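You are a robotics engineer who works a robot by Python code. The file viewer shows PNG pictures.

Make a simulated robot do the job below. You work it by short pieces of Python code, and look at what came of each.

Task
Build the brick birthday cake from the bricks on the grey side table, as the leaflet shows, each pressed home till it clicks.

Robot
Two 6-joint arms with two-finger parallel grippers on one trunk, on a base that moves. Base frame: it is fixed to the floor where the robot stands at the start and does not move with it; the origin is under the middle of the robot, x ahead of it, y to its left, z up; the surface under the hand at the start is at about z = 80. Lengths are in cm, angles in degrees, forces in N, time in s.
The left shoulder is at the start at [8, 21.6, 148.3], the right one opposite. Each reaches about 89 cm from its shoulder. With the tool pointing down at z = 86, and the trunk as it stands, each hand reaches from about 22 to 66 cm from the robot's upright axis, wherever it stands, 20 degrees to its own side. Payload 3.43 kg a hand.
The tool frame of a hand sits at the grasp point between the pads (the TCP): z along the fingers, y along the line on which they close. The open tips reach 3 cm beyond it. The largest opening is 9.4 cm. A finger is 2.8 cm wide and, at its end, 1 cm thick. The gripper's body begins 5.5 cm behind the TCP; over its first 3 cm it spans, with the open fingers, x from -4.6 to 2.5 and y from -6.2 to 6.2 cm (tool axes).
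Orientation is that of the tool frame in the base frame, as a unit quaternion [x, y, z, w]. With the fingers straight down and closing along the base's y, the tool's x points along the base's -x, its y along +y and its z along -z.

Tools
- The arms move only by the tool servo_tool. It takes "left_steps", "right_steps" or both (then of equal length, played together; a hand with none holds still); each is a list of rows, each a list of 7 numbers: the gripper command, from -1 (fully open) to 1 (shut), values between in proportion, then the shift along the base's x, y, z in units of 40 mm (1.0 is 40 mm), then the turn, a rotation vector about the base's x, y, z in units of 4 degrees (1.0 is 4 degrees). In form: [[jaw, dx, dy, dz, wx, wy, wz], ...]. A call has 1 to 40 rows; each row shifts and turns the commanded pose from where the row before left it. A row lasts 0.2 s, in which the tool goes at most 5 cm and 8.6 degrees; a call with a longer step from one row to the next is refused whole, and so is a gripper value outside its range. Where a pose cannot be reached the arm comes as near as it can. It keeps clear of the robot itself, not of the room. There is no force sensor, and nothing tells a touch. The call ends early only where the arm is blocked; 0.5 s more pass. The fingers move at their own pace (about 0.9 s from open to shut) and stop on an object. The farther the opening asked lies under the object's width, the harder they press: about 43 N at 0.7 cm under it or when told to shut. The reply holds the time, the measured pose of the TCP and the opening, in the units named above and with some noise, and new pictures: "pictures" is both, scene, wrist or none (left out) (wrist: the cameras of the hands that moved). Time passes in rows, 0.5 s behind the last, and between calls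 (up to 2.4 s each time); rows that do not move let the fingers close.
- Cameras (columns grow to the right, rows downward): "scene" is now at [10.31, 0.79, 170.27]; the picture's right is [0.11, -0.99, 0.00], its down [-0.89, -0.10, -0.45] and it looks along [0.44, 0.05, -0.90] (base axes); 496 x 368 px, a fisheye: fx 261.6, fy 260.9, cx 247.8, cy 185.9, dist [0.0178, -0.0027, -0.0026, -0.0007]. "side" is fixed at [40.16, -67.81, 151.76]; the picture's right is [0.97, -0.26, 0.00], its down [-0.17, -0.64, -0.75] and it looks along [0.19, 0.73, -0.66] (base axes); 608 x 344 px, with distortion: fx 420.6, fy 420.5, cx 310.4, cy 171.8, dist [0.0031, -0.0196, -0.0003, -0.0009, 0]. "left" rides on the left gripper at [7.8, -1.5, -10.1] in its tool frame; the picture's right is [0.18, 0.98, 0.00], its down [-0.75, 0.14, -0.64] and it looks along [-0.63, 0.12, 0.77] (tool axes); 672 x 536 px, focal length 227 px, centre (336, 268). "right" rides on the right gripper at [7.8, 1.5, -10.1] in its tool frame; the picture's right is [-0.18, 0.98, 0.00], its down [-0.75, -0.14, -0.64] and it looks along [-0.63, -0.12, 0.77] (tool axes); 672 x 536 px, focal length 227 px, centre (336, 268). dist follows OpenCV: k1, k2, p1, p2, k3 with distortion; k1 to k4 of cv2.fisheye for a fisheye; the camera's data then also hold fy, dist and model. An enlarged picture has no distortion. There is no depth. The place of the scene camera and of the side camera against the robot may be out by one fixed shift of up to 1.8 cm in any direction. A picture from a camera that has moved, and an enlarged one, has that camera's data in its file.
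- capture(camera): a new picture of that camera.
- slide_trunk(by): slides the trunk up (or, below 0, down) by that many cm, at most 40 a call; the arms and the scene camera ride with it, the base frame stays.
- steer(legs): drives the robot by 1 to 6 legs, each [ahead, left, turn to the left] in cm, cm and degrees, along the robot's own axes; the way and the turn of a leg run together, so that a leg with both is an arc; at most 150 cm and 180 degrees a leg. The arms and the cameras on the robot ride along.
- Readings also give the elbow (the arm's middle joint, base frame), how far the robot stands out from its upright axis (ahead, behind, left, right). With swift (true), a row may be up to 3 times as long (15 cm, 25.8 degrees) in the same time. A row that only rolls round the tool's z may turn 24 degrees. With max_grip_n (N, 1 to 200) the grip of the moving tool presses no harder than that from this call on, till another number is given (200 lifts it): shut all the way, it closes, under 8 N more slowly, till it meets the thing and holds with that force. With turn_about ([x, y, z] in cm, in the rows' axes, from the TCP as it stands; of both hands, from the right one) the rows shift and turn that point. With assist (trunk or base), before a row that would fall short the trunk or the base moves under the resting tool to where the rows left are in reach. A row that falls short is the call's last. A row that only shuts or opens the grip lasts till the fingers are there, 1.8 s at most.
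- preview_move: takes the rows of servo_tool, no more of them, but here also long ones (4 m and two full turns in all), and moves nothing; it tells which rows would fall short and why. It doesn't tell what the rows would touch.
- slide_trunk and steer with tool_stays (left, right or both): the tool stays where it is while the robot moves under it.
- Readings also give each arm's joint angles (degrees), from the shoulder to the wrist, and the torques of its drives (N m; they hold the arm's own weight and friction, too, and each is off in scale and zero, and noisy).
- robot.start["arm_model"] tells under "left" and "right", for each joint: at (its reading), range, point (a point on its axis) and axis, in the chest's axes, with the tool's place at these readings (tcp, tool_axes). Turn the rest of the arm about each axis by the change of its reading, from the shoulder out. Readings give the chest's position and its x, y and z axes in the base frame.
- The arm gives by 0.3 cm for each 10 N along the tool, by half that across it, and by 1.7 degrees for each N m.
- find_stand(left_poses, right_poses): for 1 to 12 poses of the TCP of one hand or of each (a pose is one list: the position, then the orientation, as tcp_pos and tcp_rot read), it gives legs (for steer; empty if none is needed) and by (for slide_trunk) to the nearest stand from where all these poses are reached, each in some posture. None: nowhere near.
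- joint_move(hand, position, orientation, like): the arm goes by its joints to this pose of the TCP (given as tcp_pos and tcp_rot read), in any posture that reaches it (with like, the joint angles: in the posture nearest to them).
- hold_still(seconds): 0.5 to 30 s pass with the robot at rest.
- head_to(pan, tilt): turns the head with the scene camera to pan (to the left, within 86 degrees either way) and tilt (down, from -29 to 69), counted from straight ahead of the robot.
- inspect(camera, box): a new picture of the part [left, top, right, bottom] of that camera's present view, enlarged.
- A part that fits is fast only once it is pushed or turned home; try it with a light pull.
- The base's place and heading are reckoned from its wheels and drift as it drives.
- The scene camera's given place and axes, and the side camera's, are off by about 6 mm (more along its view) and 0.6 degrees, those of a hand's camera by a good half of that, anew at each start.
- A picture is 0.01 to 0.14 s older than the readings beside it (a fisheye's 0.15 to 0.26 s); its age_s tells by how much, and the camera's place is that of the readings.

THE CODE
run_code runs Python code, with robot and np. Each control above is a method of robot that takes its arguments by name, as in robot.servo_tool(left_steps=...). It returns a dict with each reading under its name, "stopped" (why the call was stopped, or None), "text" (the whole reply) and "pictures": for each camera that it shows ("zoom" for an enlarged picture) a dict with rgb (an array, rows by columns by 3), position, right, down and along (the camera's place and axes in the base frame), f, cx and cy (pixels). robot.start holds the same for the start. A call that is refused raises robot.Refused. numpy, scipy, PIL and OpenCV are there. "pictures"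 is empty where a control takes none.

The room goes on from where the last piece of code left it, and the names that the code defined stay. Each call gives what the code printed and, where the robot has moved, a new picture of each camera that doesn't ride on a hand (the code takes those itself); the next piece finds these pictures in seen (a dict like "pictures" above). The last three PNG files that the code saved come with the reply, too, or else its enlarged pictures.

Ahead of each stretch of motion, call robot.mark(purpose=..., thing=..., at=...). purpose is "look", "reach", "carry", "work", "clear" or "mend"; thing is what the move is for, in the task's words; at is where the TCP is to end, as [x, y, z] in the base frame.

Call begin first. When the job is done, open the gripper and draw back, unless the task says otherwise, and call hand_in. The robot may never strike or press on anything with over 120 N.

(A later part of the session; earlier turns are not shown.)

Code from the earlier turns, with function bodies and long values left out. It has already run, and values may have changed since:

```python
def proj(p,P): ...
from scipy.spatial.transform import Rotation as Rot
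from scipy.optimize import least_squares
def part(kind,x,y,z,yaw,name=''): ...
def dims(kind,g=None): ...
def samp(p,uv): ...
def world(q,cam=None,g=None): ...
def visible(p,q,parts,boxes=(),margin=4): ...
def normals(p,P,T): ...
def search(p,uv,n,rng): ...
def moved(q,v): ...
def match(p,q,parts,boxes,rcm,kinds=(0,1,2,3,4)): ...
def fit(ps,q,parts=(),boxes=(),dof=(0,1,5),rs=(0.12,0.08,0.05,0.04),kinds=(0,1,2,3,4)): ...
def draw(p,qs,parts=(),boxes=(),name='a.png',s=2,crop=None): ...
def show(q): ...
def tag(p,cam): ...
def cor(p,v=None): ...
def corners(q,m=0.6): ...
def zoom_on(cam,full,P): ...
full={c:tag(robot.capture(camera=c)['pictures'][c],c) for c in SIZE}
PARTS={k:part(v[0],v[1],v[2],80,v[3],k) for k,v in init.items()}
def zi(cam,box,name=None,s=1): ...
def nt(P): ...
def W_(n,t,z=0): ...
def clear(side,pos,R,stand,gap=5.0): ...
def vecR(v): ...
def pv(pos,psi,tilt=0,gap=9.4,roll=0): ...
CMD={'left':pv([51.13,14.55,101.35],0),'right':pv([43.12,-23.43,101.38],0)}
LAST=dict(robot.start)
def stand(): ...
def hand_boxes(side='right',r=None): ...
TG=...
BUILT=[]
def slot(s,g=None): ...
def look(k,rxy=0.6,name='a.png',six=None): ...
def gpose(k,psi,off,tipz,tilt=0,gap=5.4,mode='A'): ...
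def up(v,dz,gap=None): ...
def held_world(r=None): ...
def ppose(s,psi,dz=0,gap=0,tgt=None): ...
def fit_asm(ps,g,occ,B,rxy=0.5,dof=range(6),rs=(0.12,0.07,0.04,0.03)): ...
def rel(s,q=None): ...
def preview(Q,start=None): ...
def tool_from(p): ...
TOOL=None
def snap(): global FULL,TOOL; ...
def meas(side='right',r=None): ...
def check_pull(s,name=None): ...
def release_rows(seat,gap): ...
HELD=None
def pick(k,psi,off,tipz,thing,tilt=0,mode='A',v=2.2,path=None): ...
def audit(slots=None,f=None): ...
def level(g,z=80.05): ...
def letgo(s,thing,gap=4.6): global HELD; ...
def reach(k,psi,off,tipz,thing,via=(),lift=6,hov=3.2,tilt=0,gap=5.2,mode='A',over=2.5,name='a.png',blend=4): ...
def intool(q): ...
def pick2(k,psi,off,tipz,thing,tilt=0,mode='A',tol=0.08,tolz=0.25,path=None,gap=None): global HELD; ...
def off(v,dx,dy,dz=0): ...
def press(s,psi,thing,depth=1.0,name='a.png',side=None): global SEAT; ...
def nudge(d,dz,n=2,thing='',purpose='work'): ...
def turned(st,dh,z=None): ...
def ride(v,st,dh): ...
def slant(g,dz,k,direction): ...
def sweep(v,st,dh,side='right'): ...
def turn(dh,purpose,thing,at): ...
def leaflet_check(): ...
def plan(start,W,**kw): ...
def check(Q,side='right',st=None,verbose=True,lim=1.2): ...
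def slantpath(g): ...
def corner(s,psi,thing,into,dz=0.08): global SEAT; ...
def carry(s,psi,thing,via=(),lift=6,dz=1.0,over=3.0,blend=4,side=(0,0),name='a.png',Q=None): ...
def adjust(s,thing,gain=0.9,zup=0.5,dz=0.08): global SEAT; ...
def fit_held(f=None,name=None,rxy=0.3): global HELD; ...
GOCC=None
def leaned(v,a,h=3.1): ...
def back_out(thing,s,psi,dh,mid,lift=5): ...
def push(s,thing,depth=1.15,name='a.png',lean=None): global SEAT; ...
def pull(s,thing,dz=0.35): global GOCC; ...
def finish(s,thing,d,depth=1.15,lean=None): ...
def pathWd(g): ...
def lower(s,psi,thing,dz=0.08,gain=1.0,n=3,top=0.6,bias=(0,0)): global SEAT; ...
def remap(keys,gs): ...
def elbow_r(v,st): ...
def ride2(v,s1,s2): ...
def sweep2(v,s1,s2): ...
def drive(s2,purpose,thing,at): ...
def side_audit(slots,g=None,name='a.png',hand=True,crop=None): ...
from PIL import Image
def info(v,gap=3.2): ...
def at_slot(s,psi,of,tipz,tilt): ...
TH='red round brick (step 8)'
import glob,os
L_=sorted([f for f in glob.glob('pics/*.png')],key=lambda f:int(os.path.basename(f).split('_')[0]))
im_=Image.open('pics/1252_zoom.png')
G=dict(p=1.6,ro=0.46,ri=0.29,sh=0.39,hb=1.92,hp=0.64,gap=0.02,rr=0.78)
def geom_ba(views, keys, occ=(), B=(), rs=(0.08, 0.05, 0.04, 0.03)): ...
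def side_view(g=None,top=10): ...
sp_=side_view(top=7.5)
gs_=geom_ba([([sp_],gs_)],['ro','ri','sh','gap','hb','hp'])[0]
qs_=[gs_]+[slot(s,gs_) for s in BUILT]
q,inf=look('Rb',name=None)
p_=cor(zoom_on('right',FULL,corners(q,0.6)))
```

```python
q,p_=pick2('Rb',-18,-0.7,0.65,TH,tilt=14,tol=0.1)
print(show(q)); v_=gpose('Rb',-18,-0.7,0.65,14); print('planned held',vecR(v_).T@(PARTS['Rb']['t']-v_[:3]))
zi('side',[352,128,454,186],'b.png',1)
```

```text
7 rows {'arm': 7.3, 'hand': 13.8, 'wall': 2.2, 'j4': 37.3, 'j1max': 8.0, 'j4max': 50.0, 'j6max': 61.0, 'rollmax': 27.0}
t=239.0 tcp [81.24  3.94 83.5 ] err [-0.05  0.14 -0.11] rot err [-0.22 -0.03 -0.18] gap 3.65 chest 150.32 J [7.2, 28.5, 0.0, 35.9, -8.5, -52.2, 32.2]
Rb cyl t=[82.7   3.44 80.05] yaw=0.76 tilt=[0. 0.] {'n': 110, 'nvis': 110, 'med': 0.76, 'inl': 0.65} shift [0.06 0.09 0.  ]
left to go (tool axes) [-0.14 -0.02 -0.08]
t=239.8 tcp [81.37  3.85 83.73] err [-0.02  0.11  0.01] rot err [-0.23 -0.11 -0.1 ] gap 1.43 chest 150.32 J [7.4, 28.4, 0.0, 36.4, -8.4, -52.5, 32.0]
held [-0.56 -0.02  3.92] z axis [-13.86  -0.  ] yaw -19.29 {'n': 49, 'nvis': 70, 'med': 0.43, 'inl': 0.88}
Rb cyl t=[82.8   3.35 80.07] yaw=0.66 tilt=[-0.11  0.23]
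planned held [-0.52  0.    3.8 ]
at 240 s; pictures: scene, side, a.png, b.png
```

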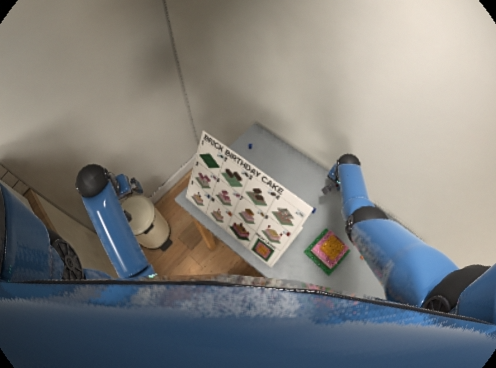

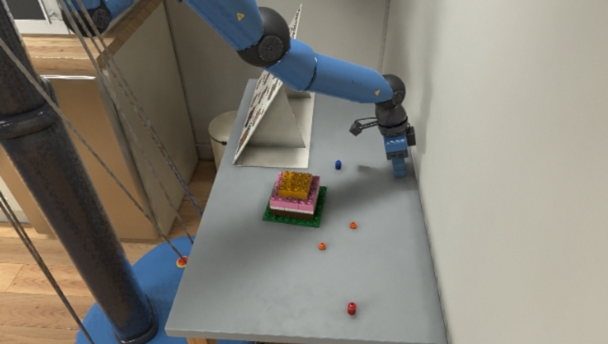

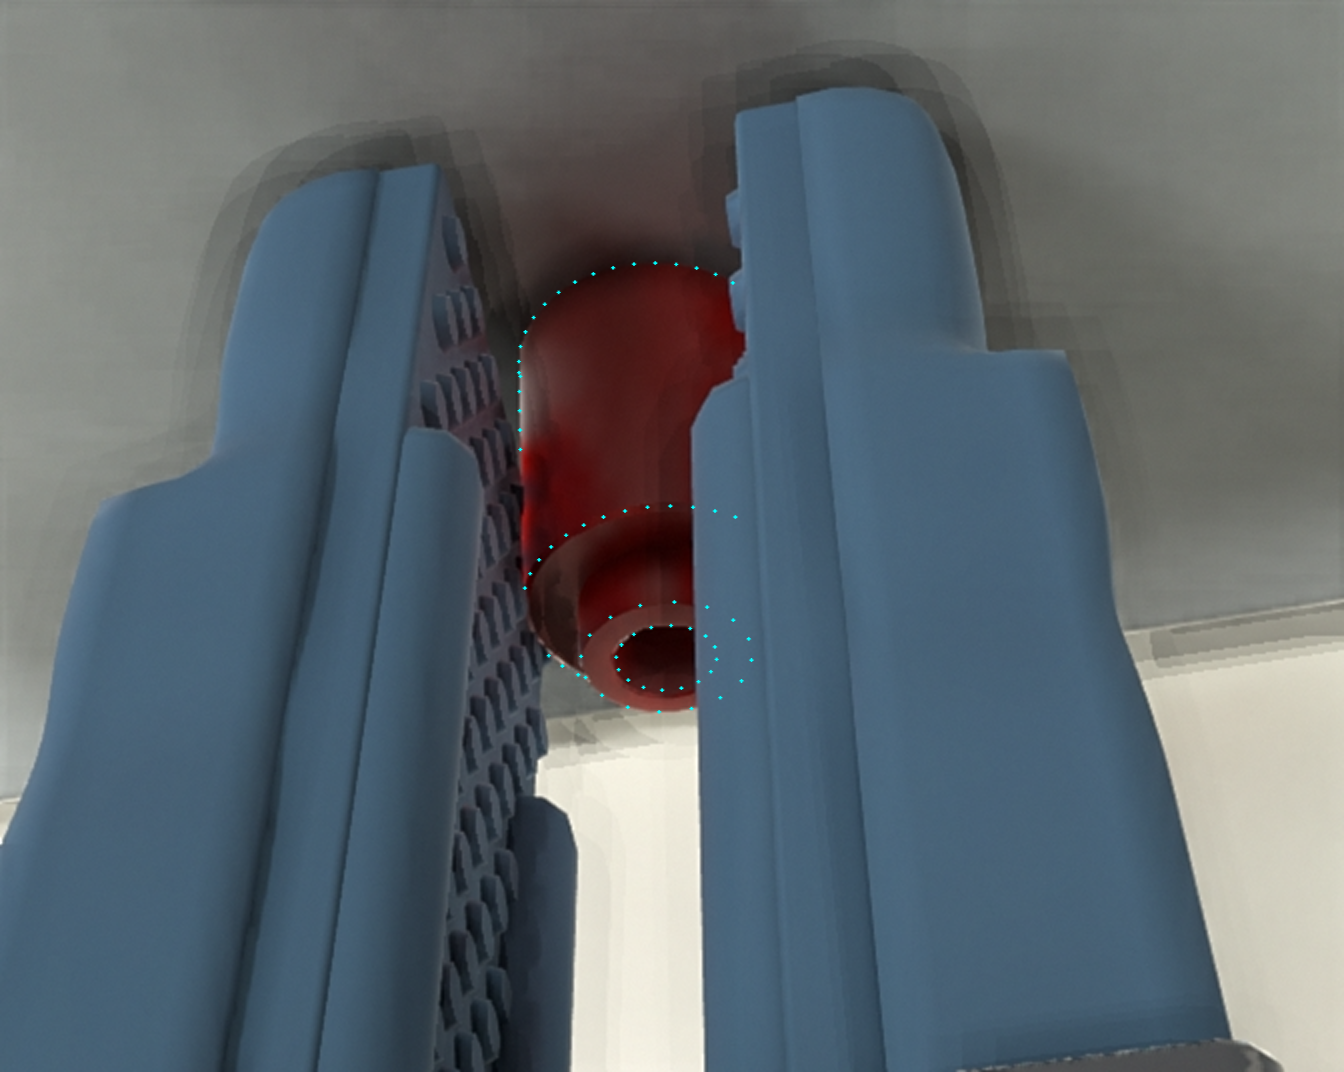

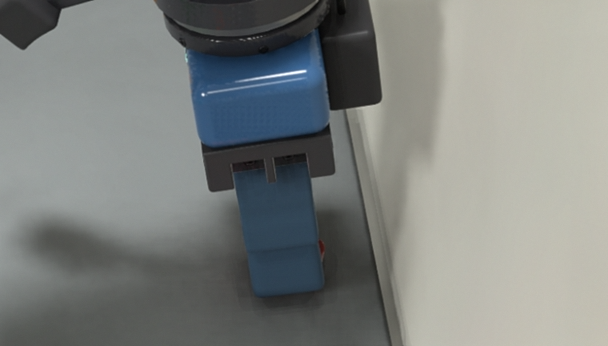

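```python
_hb0=hand_boxes
def hand_boxes(side='right',r=None):
    B=_hb0(side,r); r=r or LAST; p,R=meas(side,r); g=r[side+'_finger_gap']/2
    for s in(-1,1):
        a,b=sorted([s*(g-0.22),s*(g+0.3)])
        for x0,x1 in((1.0,1.5),(-1.5,-1.05)): B.append((R,p,[x0,a,-3],[x1,b,1.85]))
    return B
def snap_avg(n=12):
    global TOOL,FULL
    F=[robot.capture(camera='right')['pictures']['right'] for _ in range(n)]; T=[tool_from(tag(f,'right')) for f in F]
    P=np.array([t[0] for t in T]); Rm=Rot.from_matrix([t[1] for t in T]); print('tcp mean',np.round(P.mean(0),3),'sd',np.round(P.std(0),3),'rot sd',np.round(np.degrees((Rm*Rm.mean().inv()).as_rotvec()).std(0),3))
    FULL=F[-1]; TOOL=T[-1]; return P.mean(0),Rm.mean().as_matrix()
np.set_printoptions(precision=3,suppress=True)
pm_,Rm_=snap_avg()
for i in range(4):
    q,p_=fit_held(rxy=0); print('   z on table',(pm_+Rm_@HELD['t'])[2].round(3))
draw(p_,[q],[q],boxes=hand_boxes(),name='a.png',s=1)
```

```text
tcp mean [81.373  3.85  83.735] sd [0. 0. 0.] rot sd [0. 0. 0.]
held [-0.566 -0.025  3.915] z axis [-13.86  -0.  ] yaw -19.29 {'n': 42, 'nvis': 46, 'med': 0.54, 'inl': 0.88}
   z on table 80.078
held [-0.567 -0.026  3.915] z axis [-13.86  -0.  ] yaw -19.29 {'n': 42, 'nvis': 45, 'med': 0.57, 'inl': 0.86}
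   z on table 80.078
held [-0.565 -0.024  3.913] z axis [-13.86  -0.  ] yaw -19.29 {'n': 42, 'nvis': 46, 'med': 0.51, 'inl': 0.88}
   z on table 80.079
held [-0.567 -0.026  3.914] z axis [-13.86  -0.  ] yaw -19.29 {'n': 42, 'nvis': 45, 'med': 0.56, 'inl': 0.86}
   z on table 80.079
at 240 s; pictures: a.png
```

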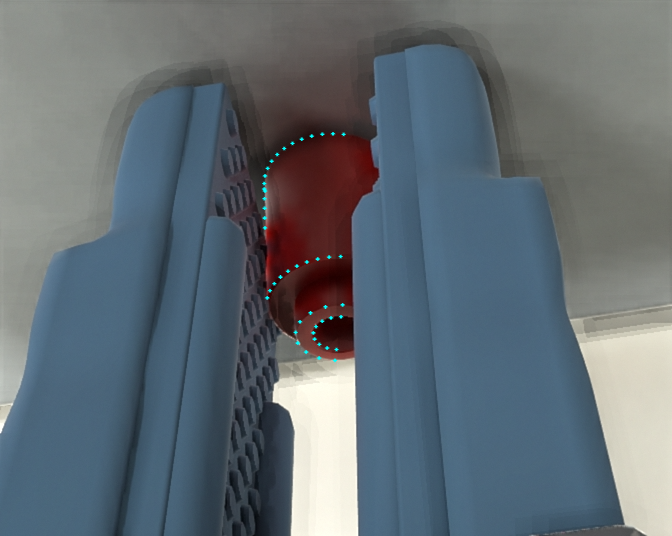

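```python
PARTS['G']=part('base',54.72,-0.03,80.05,-24.1,'G')
c=CMD['right'].copy(); h=off(ppose('R1',-26,1.1),-0.25,0); print(h,nt(h[:3]))
Q=plan(c,[slant(c,9.5,0.6,190),up(h,3.4),h],blend=[4,2.0])
check(Q); print(preview(Q))
print(np.array([np.r_[PARTS['G']['R'].T@(q[:3]+vecR(q)@HELD['t']-PARTS['G']['t']),elbow_r(q,stand())] for q in Q]).round(1))
```

```text
[ 51.139   6.036  89.931 -26.     14.     -0.      0.   ] [46.7 21.7 89.9]
25 rows {'arm': 2.1, 'hand': 0.4, 'wall': 2.7, 'j4': 45.3, 'j1max': 15.0, 'j4max': 115.0, 'j6max': 85.0, 'rollmax': 58.0}
Traceback (most recent call last):
  File "code110", line 4, in <module>
    check(Q); print(preview(Q))
    ~~~~~^^^
  File "code46", line 18, in check
    if o is None or min(o['arm'],o['hand'],o['wall'])<lim: raise RuntimeError('too close: %s'%o)
                                                           ^^^^^^^^^^^^^^^^^^^^^^^^^^^^^^^^^^^^^
RuntimeError: too close: {'arm': 2.1, 'hand': 0.4, 'wall': 2.7, 'j4': 45.3, 'j1max': 15.0, 'j4max': 115.0, 'j6max': 85.0, 'rollmax': 58.0}
at 240 s; pictures: none, as the robot has not moved
```

```python
def tab(Q,st=None,gap=1.6):
    st=st or stand(); g=PARTS['G']; out=[]
    for q in Q:
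        k=clear('right',q[:3],vecR(q),st,max(q[6],gap)); b=q[:3]+vecR(q)@(HELD['t'] if HELD else np.array([0,0,3.]))
        out.append(np.r_[nt(q[:3])[:2],g['R'].T@(b-g['t']),q[3],k['arm'],k['hand'],k['wall'],elbow_r(q,st)])
    print(np.array(out).round(1))
for psi in(-24,):
    h=off(ppose('R1',psi,1.1),-0.25,0)
    Q=plan(c,[slant(c,6.5,0.7,200),pv(W_(56,20.0,93.4),psi+2,14,0),up(h,2.6),h],blend=[4,4,2.0]); tab(Q)
    check(Q); print(preview(Q))
```

```text
[[ 75.7  28.5  23.8  14.    1.  -18.    7.2  13.9   2.6  35.7]
 [ 74.4  27.5  22.7  12.9   3.3 -18.    7.2  13.8   3.9  33.1]
 [ 72.4  26.3  20.9  11.5   5.6 -18.2   7.5  11.9   5.9  30.6]
 [ 69.7  25.   18.3   9.9   7.  -18.7   7.6   8.9   8.6  28.1]
 [ 66.7  23.9  15.4   8.5   7.6 -19.4   7.5   6.   11.6  25.8]
 [ 63.6  22.8  12.4   7.    8.2 -20.2   7.5   3.7  14.6  23.9]
 [ 60.6  21.7   9.5   5.6   8.8 -20.9   6.5   3.   17.6  22.5]
 [ 57.4  20.7   6.5   4.3   9.3 -21.6   5.5   3.4  20.7  21.5]
 [ 54.1  20.5   3.3   3.7   9.4 -22.4   4.7   3.3  24.   21.5]
 [ 50.9  20.9  -0.    3.7   9.2 -23.1   4.2   2.9  27.2  22.5]
 [ 47.6  21.5  -3.3   3.9   8.8 -23.8   4.3   2.4  30.4  24.2]
 [ 46.7  21.6  -4.2   4.    7.  -24.    4.1   2.2  31.3  24.7]
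 [ 46.7  21.6  -4.2   4.    6.2 -24.    3.9   2.2  31.3  24.7]]
25 rows {'arm': 3.9, 'hand': 2.2, 'wall': 2.6, 'j4': 45.1, 'j1max': 15.0, 'j4max': 115.0, 'j6max': 83.0, 'rollmax': 55.0}
every row is in reach
at 240 s; pictures: scene, side
```

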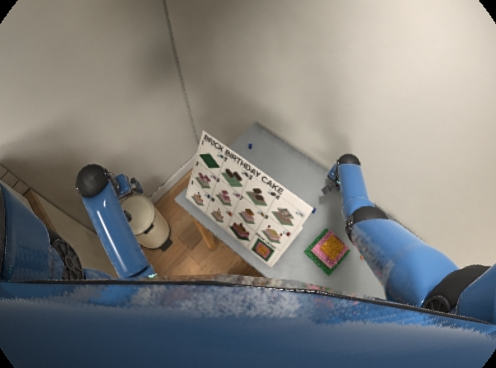

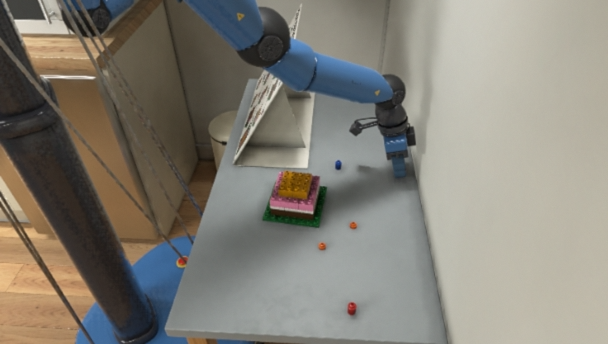

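```python
d=carry('R1',-24,TH,Q=Q)
zi('side',[250,145,352,203],'b.png',2)
```

```text
25 rows {'arm': 3.9, 'hand': 2.2, 'wall': 2.6, 'j4': 45.1, 'j1max': 15.0, 'j4max': 115.0, 'j6max': 83.0, 'rollmax': 55.0}
t=242.9 tcp [51.23  6.08 89.91] err [ 0.11  0.1  -0.02] rot err [-0.41 -0.22 -0.16] gap 1.4 chest 150.36 J [-15.1, -23.9, 0.0, 109.5, -12.3, -78.0, 57.9]
held [-0.563 -0.019  3.899] z axis [-13.86  -0.  ] yaw -19.29 {'n': 39, 'nvis': 43, 'med': 0.74, 'inl': 0.77}
G base t=[54.562 -0.054 80.084] yaw=-24.19 tilt=[-0.04  0.15] {'n': 1985, 'med': 0.51, 'inl': 0.86} shift [-0.16 -0.02  0.03]
rel to R1 dx,dy,dz [-0.03   0.186  1.087] yaw 18.79 lean [-0.27  0.16]
at 243 s; pictures: scene, side, a.png, b.png
```

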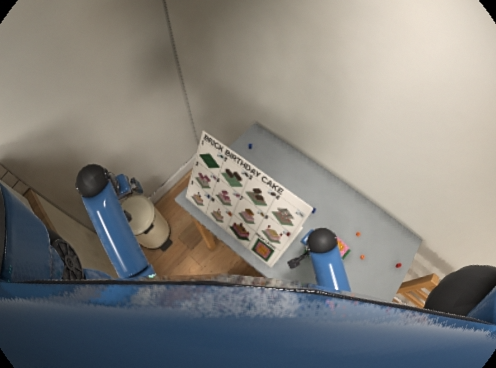

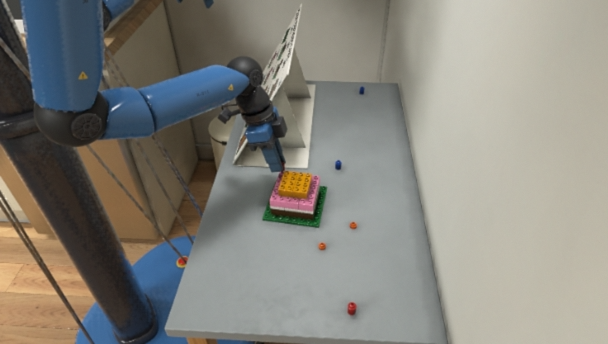

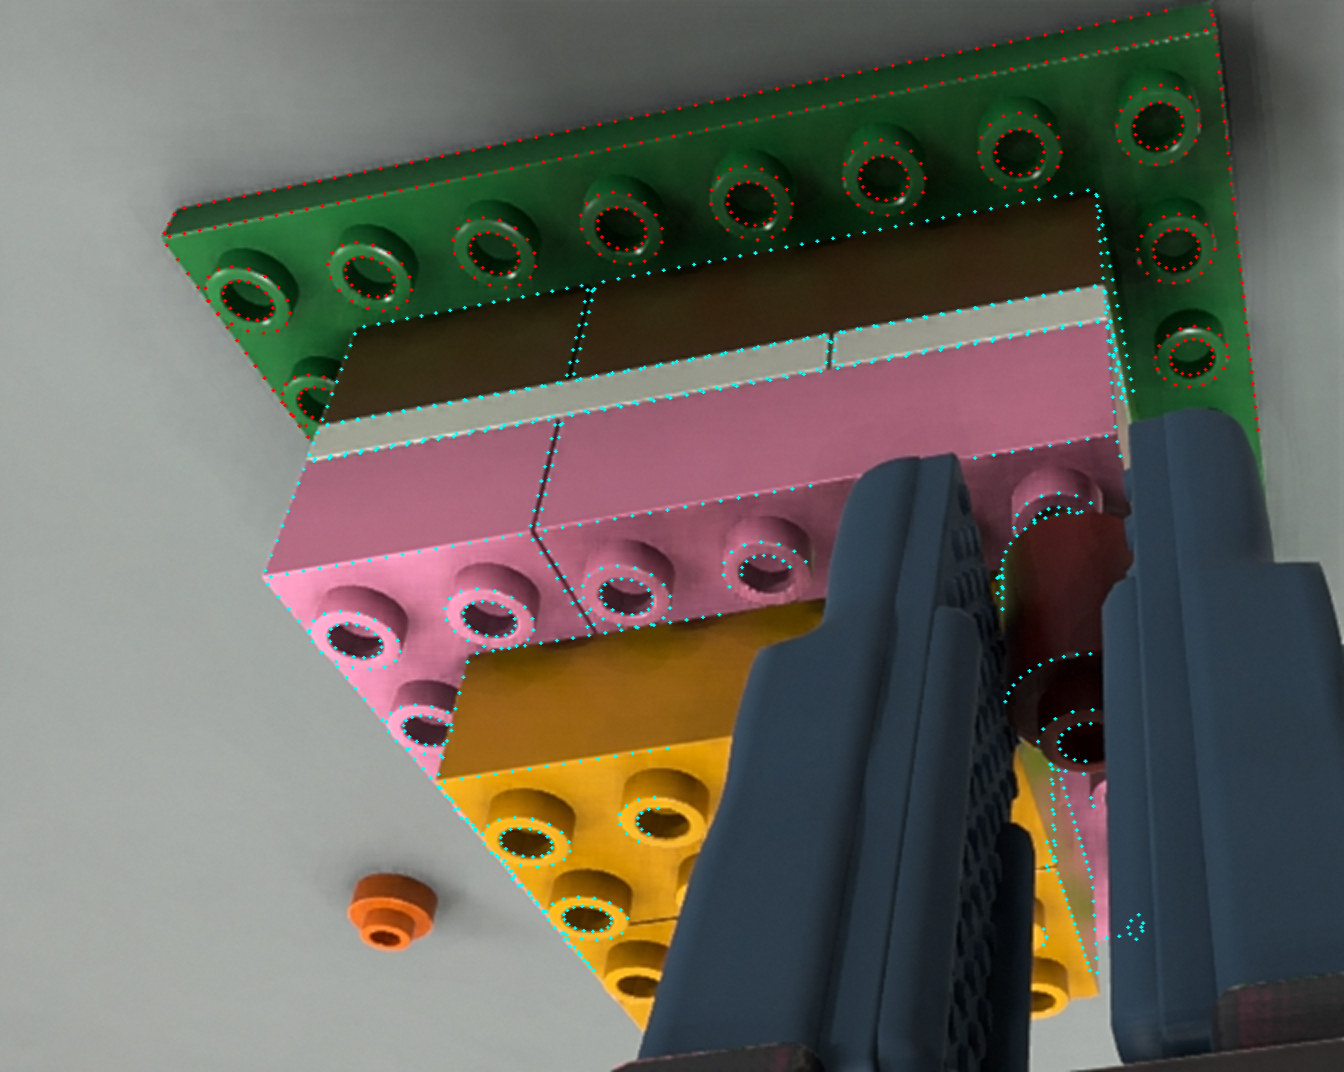

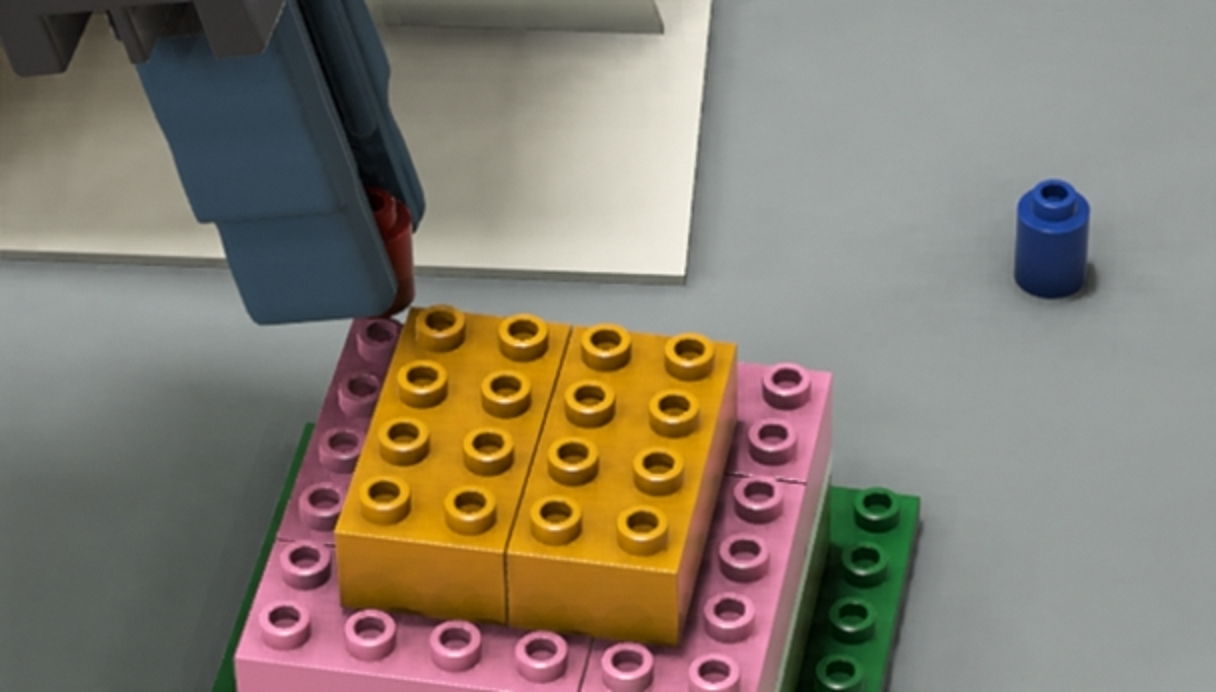

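```python
def tiles(f,g):
    ps=[]
    for sx in(-1,1):
        for sy in(-1,1):
            P=np.array([[sx*a,sy*b,z] for a in(0,6.6) for b in(0,6.6) for z in(0,max([1]+[TG[s][3]+2.3 for s in BUILT]))])@g['R'].T+g['t']
            p=zoom_on('right',f,P)
            if p is not None: ps.append(cor(p))
    return ps
def mapped(p,g1,g2):
    R=g2['R']@g1['R'].T; r=dict(p); r['position']=g2['t']+R@(np.array(p['position'])-g1['t'])
    for a in('right','down','along'): r[a]=R@np.array(p[a])
    return r
GS=part('base',54.36,-0.57,80.05,-24.96,'G')
def side_pic(s,fit_it=True):
    global GS
    g=PARTS['G']; T=slot(s,GS); sp=cor(zoom_on('side',full['side'],np.vstack([corners(GS,-1.2)+[0,0,2],corners(GS,-1.8)+[0,0,6.5],corners(T,0.3),corners(T,0.3)+[0,0,1.5]])))
    sp0=side_view(GS,7.5)
    B=[(GS['R']@g['R'].T@R,GS['t']+GS['R']@g['R'].T@(t-g['t']),np.array(lo)-0.1,np.array(hi)+0.1) for R,t,lo,hi in hand_boxes()]
    GS,inf=fit_asm([sp,sp0],GS,[],B,rxy=0.3,dof=(0,1,3,4,5),rs=(0.15,0.1,0.06,0.05)); print('side',show(GS),inf)
    return sp,B
B=hand_boxes(); ps_=tiles(FULL,PARTS['G'])
gh=geom_ba([(ps_,PARTS['G'])],['ro','ri','sh','gap','hb','hp'],occ=[held_world()],B=B)[0]; print(show(gh)); PARTS['G']=gh
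sp_,Bs=side_pic('R1')
def joint(s,name='b.png',dof=(0,1,2),keep=True):
    global HELD
    sp,Bs=side_pic(s); g=PARTS['G']; sm=mapped(sp,GS,g); q0=held_world(); ph=cor(zoom_on('right',FULL,corners(q0,0.5))); B=hand_boxes(); oc=[slot(x) for x in BUILT]
    q,inf=fit([ph,sm],q0,oc,B,dof=dof,rs=(0.12,0.08,0.05,0.04)); m=match(sm,q,oc,B,0.05)
    print('joint',inf,'side pts',None if m is None else len(m['ii']),'shift',np.round(g['R'].T@(q['t']-q0['t']),3)); d=rel(s,q)
    if keep: tp,tR=meas(); HELD=dict(q,t=tR.T@(q['t']-tp),R=tR.T@q['R']); print('held',HELD['t'])
    if name:
        uv=proj(sm,q['t'][None]+[0,0,0.8])[0]; im=draw(sm,[q]+oc,[q]+oc,B,name=None,s=6); u,v=(uv*6).astype(int); Image.fromarray(im[max(0,v-450):v+450,max(0,u-500):u+500]).save(name)
        draw(ph,[q],[q]+oc,B,name='c.png',s=1)
    return d
d=joint('R1',keep=False)
```

```text
{'p': 1.6, 'ro': 0.464, 'ri': 0.29, 'sh': 0.416, 'hb': 1.867, 'hp': 0.599, 'gap': 0.033, 'rr': 0.78} med 0.37 2012
G base t=[54.562 -0.051 80.087] yaw=-24.18 tilt=[ 0.05 -0.01]
side G base t=[54.367 -0.557 80.05 ] yaw=-24.95 tilt=[-0.05  0.26] {'n': 4952, 'med': 0.44, 'inl': 0.94}
side G base t=[54.366 -0.558 80.05 ] yaw=-24.95 tilt=[-0.04  0.27] {'n': 4952, 'med': 0.44, 'inl': 0.94}
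joint {'n': 55, 'nvis': 72, 'med': 0.57, 'inl': 0.75} side pts 11 shift [-0.002  0.003  0.019]
rel to R1 dx,dy,dz [-0.045  0.199  1.084] yaw 18.78 lean [-0.42  0.27]
at 243 s; pictures: b.png, c.png
```

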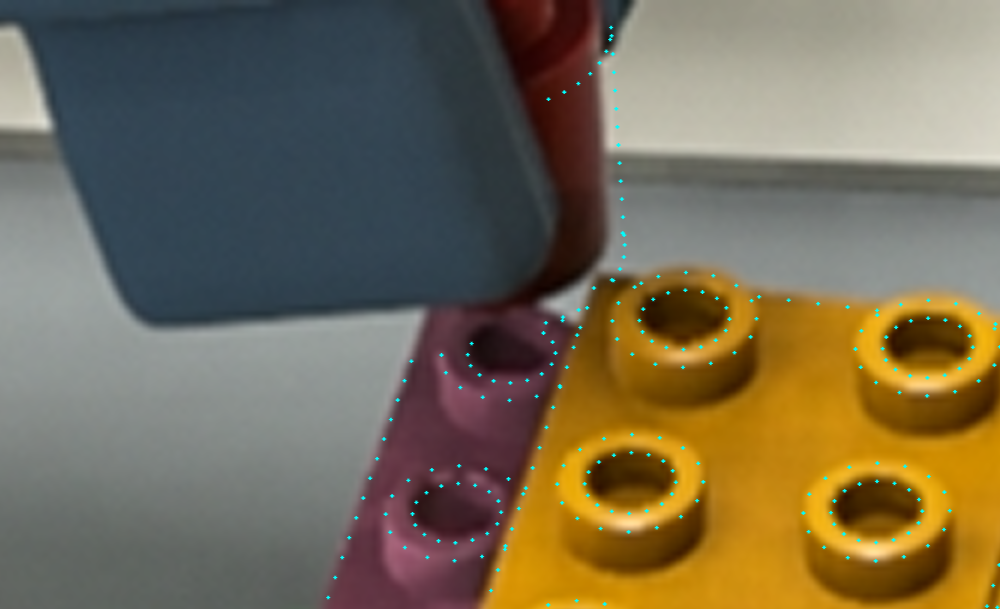

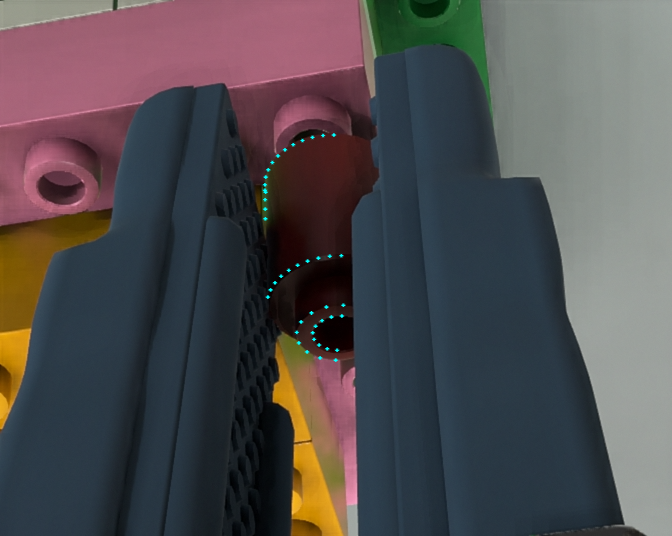

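```python
def ray_fit(ph,q,oc,B,rs=(0.08,0.05,0.03)):
    u=q['t']+q['R'][:,2]*dims(q['kind'])[2]*0.6-ph['position']; u/=np.linalg.norm(u); e1=np.cross(u,[0,0,1.]); e1/=np.linalg.norm(e1); E=np.stack([e1,np.cross(u,e1)],1)
    for rcm in rs:
        m=match(ph,q,oc,B,rcm); P=world(q,ph)[0][m['ii']]
        s=least_squares(lambda x:((proj(ph,P+E@x)-m['uv'])*m['n']).sum(1)*m['w'],np.zeros(2),loss='cauchy',f_scale=1.0); q=dict(q,t=q['t']+E@s.x)
    return q,u,float(np.median(abs(s.fun)))
def joint(s,name='b.png',keep=True,rng=0.3):
    global HELD
    sp,Bs=side_pic(s); g=PARTS['G']; sm=mapped(sp,GS,g); q0=held_world(); ph=cor(zoom_on('right',FULL,corners(q0,0.5))); B=hand_boxes(); oc=[slot(x) for x in BUILT]
    q,u,med=ray_fit(ph,q0,oc,B)
    ok=visible(sm,q,oc,_hb0()); P,T,K=world(q,sm); lam=np.arange(-rng,rng+1e-6,0.01); sc=[]
    for l in lam:
        uv,n=normals(sm,P[ok]+l*u,T[ok]); sc.append(np.minimum(np.linalg.norm(samp(sm,uv+0.7*n)-samp(sm,uv-0.7*n),axis=1),0.25).sum())
    sc=np.array(sc); l=lam[sc.argmax()]; q=dict(q,t=q['t']+l*u); q,u,med=ray_fit(ph,q,oc,B,rs=(0.04,0.03))
    print('joint: side pts',ok.sum(),'lambda',round(l,2),'peak/median',round(sc.max()/np.median(sc),2),'hand med',round(med,2),'shift',np.round(g['R'].T@(q['t']-q0['t']),3)); d=rel(s,q)
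    if keep: tp,tR=meas(); HELD=dict(q,t=tR.T@(q['t']-tp),R=tR.T@q['R']); print('held',HELD['t'])
    if name:
        uv=proj(sm,q['t'][None]+[0,0,0.8])[0]; im=draw(sm,[q]+oc,[q]+oc,_hb0(),name=None,s=6); u_,v_=(uv*6).astype(int); Image.fromarray(im[max(0,v_-450):v_+450,max(0,u_-500):u_+500]).save(name)
        draw(ph,[q],[q]+oc,B,name='c.png',s=1)
    return d
def side_pic(s,fit_it=True):
    global GS
    g=PARTS['G']; T=slot(s,GS); sp=cor(zoom_on('side',full['side'],np.vstack([corners(T,0.3),corners(T,0.3)+[0,0,1.0]])))
    sp0=side_view(GS,7.5)
    B=[(GS['R']@g['R'].T@R,GS['t']+GS['R']@g['R'].T@(t-g['t']),np.array(lo)-0.1,np.array(hi)+0.1) for R,t,lo,hi in hand_boxes()]
    GS,inf=fit_asm([sp,sp0],GS,[],B,rxy=0.3,dof=(0,1,3,4,5),rs=(0.15,0.1,0.06,0.05)); print('side',show(GS),inf)
    return sp,B
d=joint('R1')
```

```text
side G base t=[54.368 -0.548 80.05 ] yaw=-24.97 tilt=[-0.06  0.21] {'n': 4228, 'med': 0.4, 'inl': 0.95}
joint: side pts 50 lambda -0.18 peak/median 2.13 hand med 0.57 shift [-0.125  0.028  0.127]
rel to R1 dx,dy,dz [-0.168  0.225  1.192] yaw 18.78 lean [-0.42  0.27]
held [-0.474  0.009  3.745]
at 243 s; pictures: b.png, c.png
```

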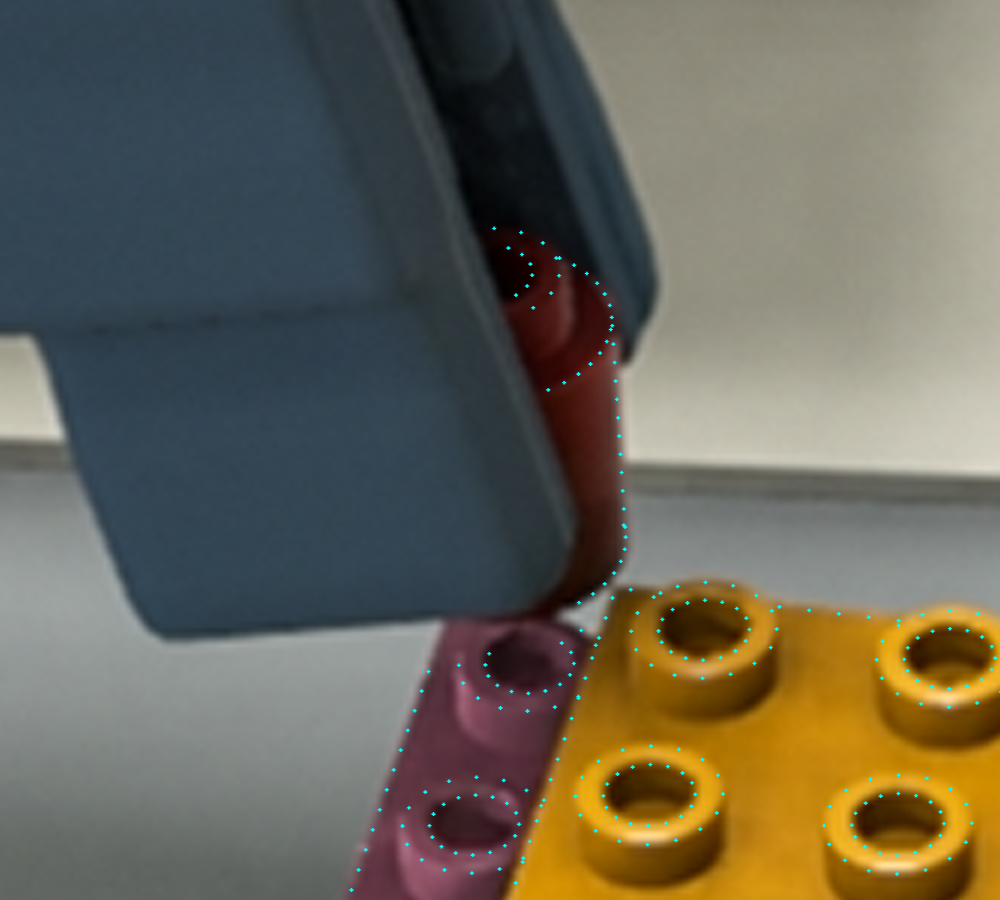

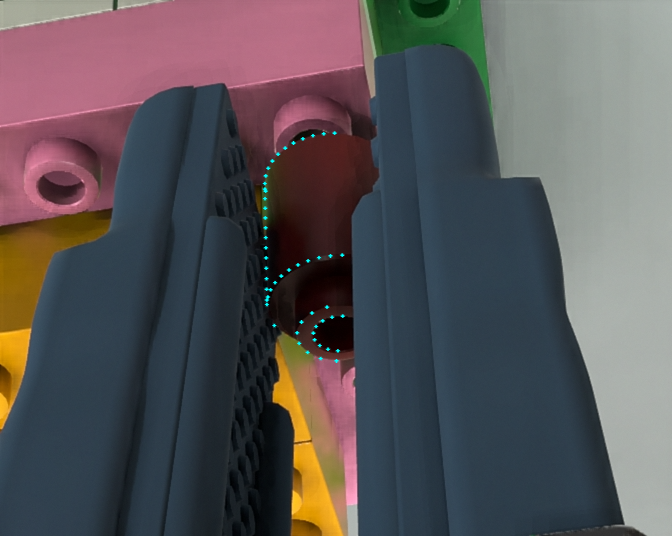

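```python
_fit_held0=fit_held
def fit_held(f=None,name=None,rxy=0.3):
    global HELD
    if HELD['kind'] not in('cyl','dot'): return _fit_held0(f,name,rxy)
    f=f or snap(); q0=held_world(); p=cor(zoom_on('right',f,corners(q0,0.5))); B=hand_boxes(); oc=[slot(s,GOCC or PARTS['G']) for s in BUILT]
    q,u,med=ray_fit(p,q0,oc,B,rs=(0.15,0.08,0.05,0.03) if rxy>0.2 else (0.08,0.05,0.03))
    tp,tR=meas(); HELD=dict(q,t=tR.T@(q['t']-tp),R=tR.T@q['R']); print('held',np.round(HELD['t'],3),'med',round(med,2))
    if name: draw(p,[q],oc+[q],boxes=B,name=name,s=2)
    return q,p
d=lower('R1',-28,TH,dz=0.1,top=0.62)
d=joint('R1',keep=False)
```

```text
t=244.0 tcp [51.27  5.88 89.3 ] err [-0.08  0.01  0.47] rot err [ 0.02 -0.52  0.09] gap 1.4 chest 150.53 J [-14.9, -23.4, 0.0, 107.7, -12.6, -77.0, 61.7]
torques [-0.33 -0.34  0.2   4.94  0.28  0.03  0.  ]
held [-0.475  0.008  3.743] med 0.36
G base t=[54.615 -0.069 80.236] yaw=-24.29 tilt=[0.06 0.02] {'n': 1864, 'med': 0.37, 'inl': 0.98} shift [ 0.05 -0.02  0.15]
rel to R1 dx,dy,dz [-0.107 -0.025  0.44 ] yaw 15.07 lean [-0.47 -0.26]
side G base t=[54.368 -0.548 80.05 ] yaw=-24.97 tilt=[-0.06  0.22] {'n': 4171, 'med': 0.4, 'inl': 0.96}
joint: side pts 38 lambda 0.0 peak/median 1.74 hand med 0.29 shift [ 0.    -0.001  0.   ]
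rel to R1 dx,dy,dz [-0.107 -0.025  0.44 ] yaw 15.07 lean [-0.47 -0.26]
at 244 s; pictures: scene, side, b.png, c.png
```

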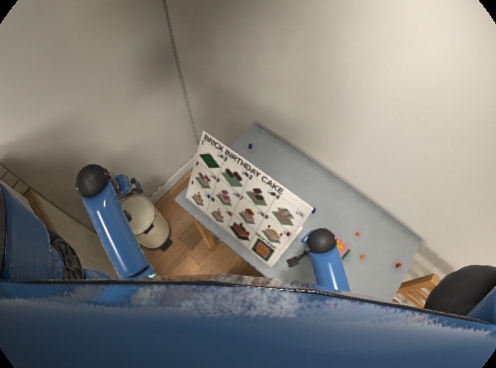

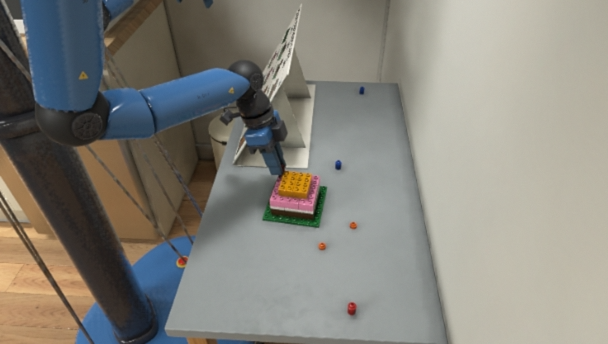

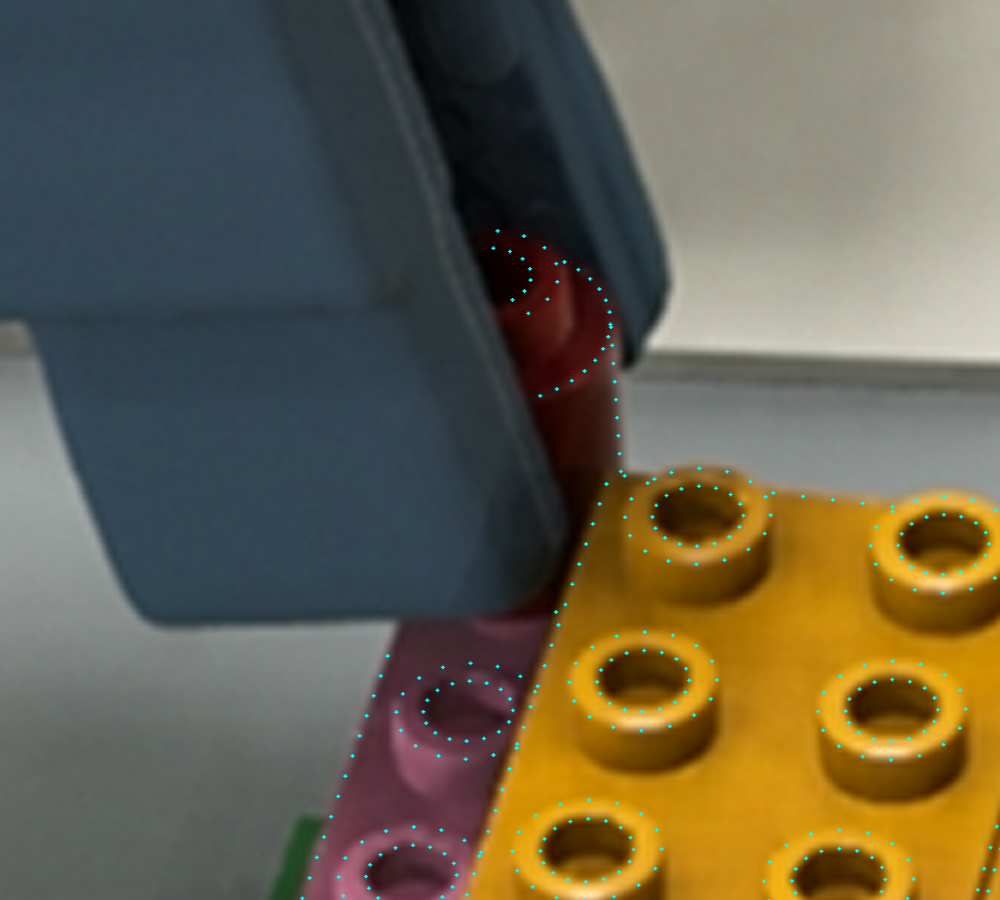

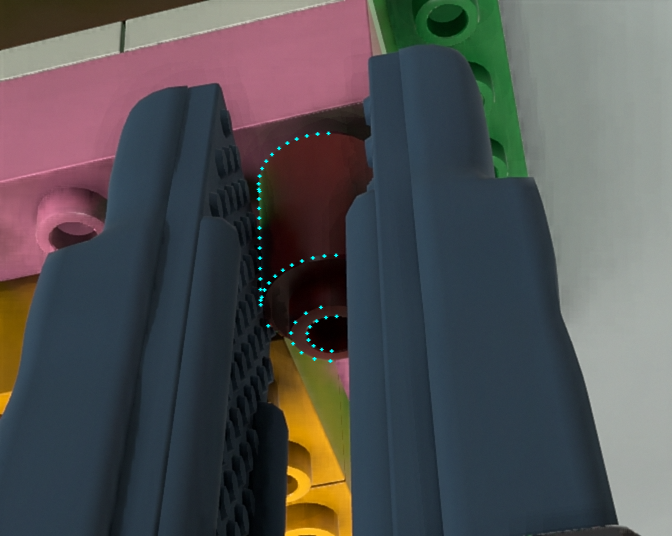

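```python
d=adjust('R1',TH,gain=1.0,zup=0.5,dz=0.1)
```

```text
held [-0.475  0.008  3.743] med 0.36
G base t=[54.616 -0.069 80.236] yaw=-24.28 tilt=[0.05 0.02] {'n': 1818, 'med': 0.37, 'inl': 0.97} shift [ 0. -0.  0.]
rel to R1 dx,dy,dz [-0.107 -0.024  0.44 ] yaw 15.06 lean [-0.46 -0.25]
t=245.3 tcp [51.45  5.77 89.02] err [-0.   -0.08  0.19] rot err [0.24 0.05 0.09] gap 1.4 chest 150.52 J [-14.2, -23.2, 0.0, 107.4, -12.1, -77.1, 61.0]
torques [ 0.21  1.82  0.46  5.73  0.    0.3  -0.02]
held [-0.474  0.009  3.744] med 0.39
G base t=[54.683 -0.159 80.093] yaw=-24.18 tilt=[ 0.16 -0.  ] {'n': 1768, 'med': 0.36, 'inl': 0.98} shift [ 0.07 -0.09 -0.14]
rel to R1 dx,dy,dz [-0.034  0.008  0.278] yaw 14.95 lean [ 0.05 -0.24]
at 245 s; pictures: scene, side, 1372_zoom.png, 1373_zoom.png, 1374_zoom.png
```

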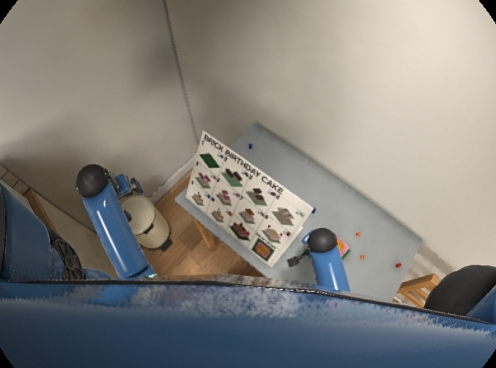

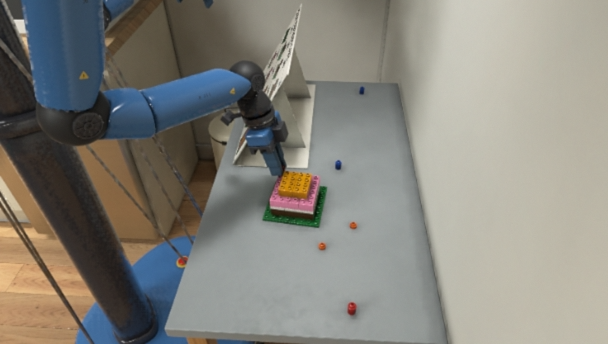

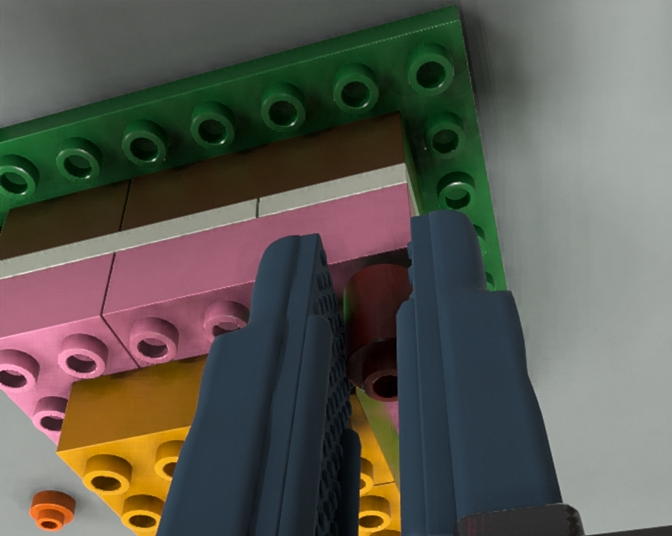

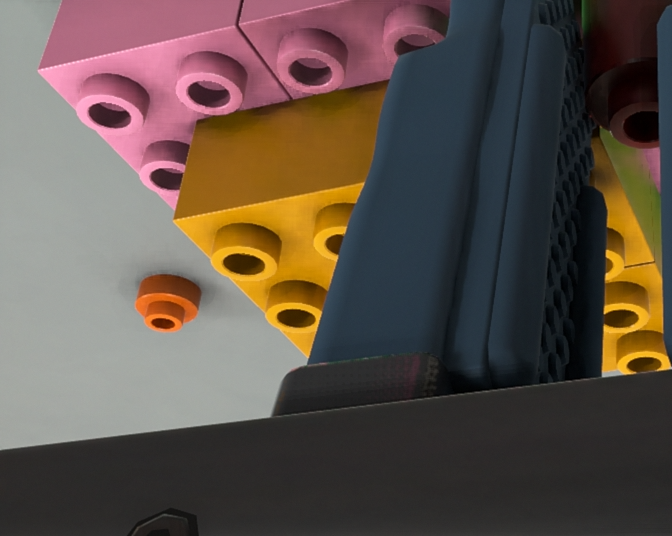

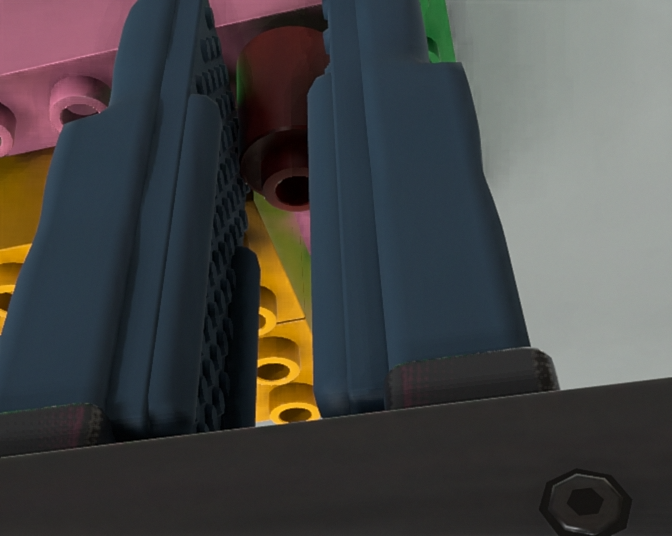

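```python
d=push('R1',TH,depth=0.8,lean=0)
```

```text
t=246.4 tcp [51.37  5.91 88.75] err [-0.09  0.06  0.83] rot err [-0.04 -0.48  0.07] gap 1.4 chest 150.54 J [-14.7, -23.0, 0.0, 106.6, -12.7, -76.4, 61.7]
torques [-0.41 -1.37  0.37  1.97  1.03  0.39  0.01]
G base t=[54.628 -0.042 80.105] yaw=-24.13 tilt=[ 0.11 -0.04] {'n': 1738, 'med': 0.37, 'inl': 0.97} shift [-0.05  0.12  0.01]
held [-0.475  0.01   3.744] med 0.58
rel to R1 dx,dy,dz [-0.03   0.021  0.014] yaw 14.89 lean [-0.52 -0.15]
side G base t=[54.348 -0.655 80.105] yaw=-24.84 tilt=[-0.04  0.31] {'n': 2553, 'med': 0.39, 'inl': 0.96}
R1 dz 0.043 lean [-0. -0.] {'n': 8, 'nvis': 8, 'med': 0.61, 'inl': 0.88}
at 246 s; pictures: scene, side, a.png
```

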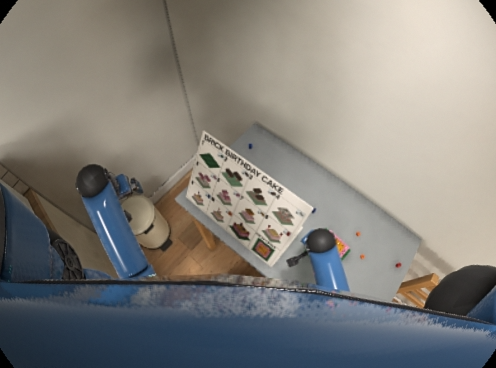

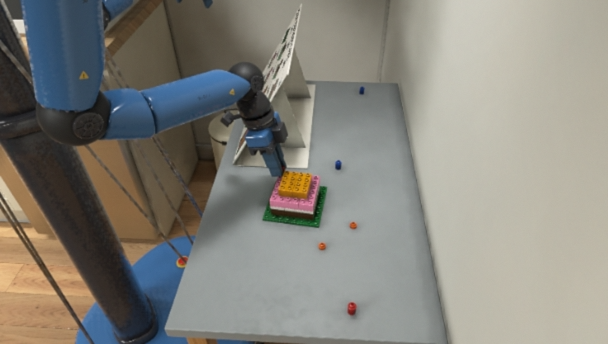

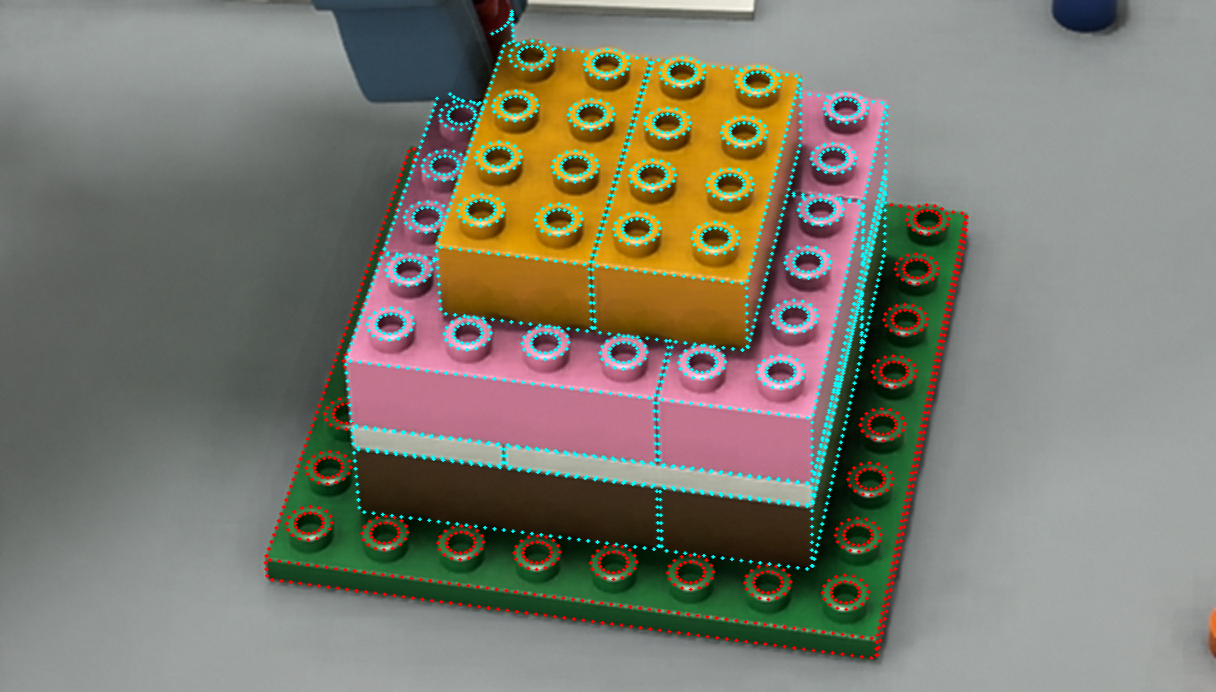

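```python
r=pull('R1',TH,dz=0.22)
def lifted():
    g=dict(GS); sp0=side_view(GS,7.5); g2,inf=fit_asm([sp0],g,[],[],rxy=0.3,dof=(0,1,3,4,5),rs=(0.15,0.1,0.06,0.05)); print('side view of plate',show(g2),'tilt change',np.round(np.degrees(g2['R'][:2,2]-GS['R'][:2,2]),2)); return g2
lifted(); zi('side',[250,150,352,228],'a.png',1)
```

```text
t=247.3 tcp [51.52  5.82 88.86] err [ 0.06 -0.03 -0.08] rot err [0.36 0.28 0.25] gap 1.4 chest 150.4 J [-14.1, -23.1, 0.0, 107.3, -11.9, -77.1, 60.7]
torques [ 0.13  2.52  0.27  7.21 -0.24  0.23 -0.11]
held [-0.477  0.013  3.743] med 0.72
G base t=[54.707 -0.069 80.137] yaw=-24.19 tilt=[ 0.41 -0.39] {'n': 1769, 'med': 0.37, 'inl': 0.96} shift [-0.01  0.   -0.07]
rel to R1 dx,dy,dz [-0.029  0.018  0.03 ] yaw 15.13 lean [-0.09 -0.01]
side view of plate G base t=[54.388 -0.508 80.05 ] yaw=-24.98 tilt=[ 0.23 -0.04] tilt change [ 0.29 -0.26]
at 247 s; pictures: scene, side, a.png
```

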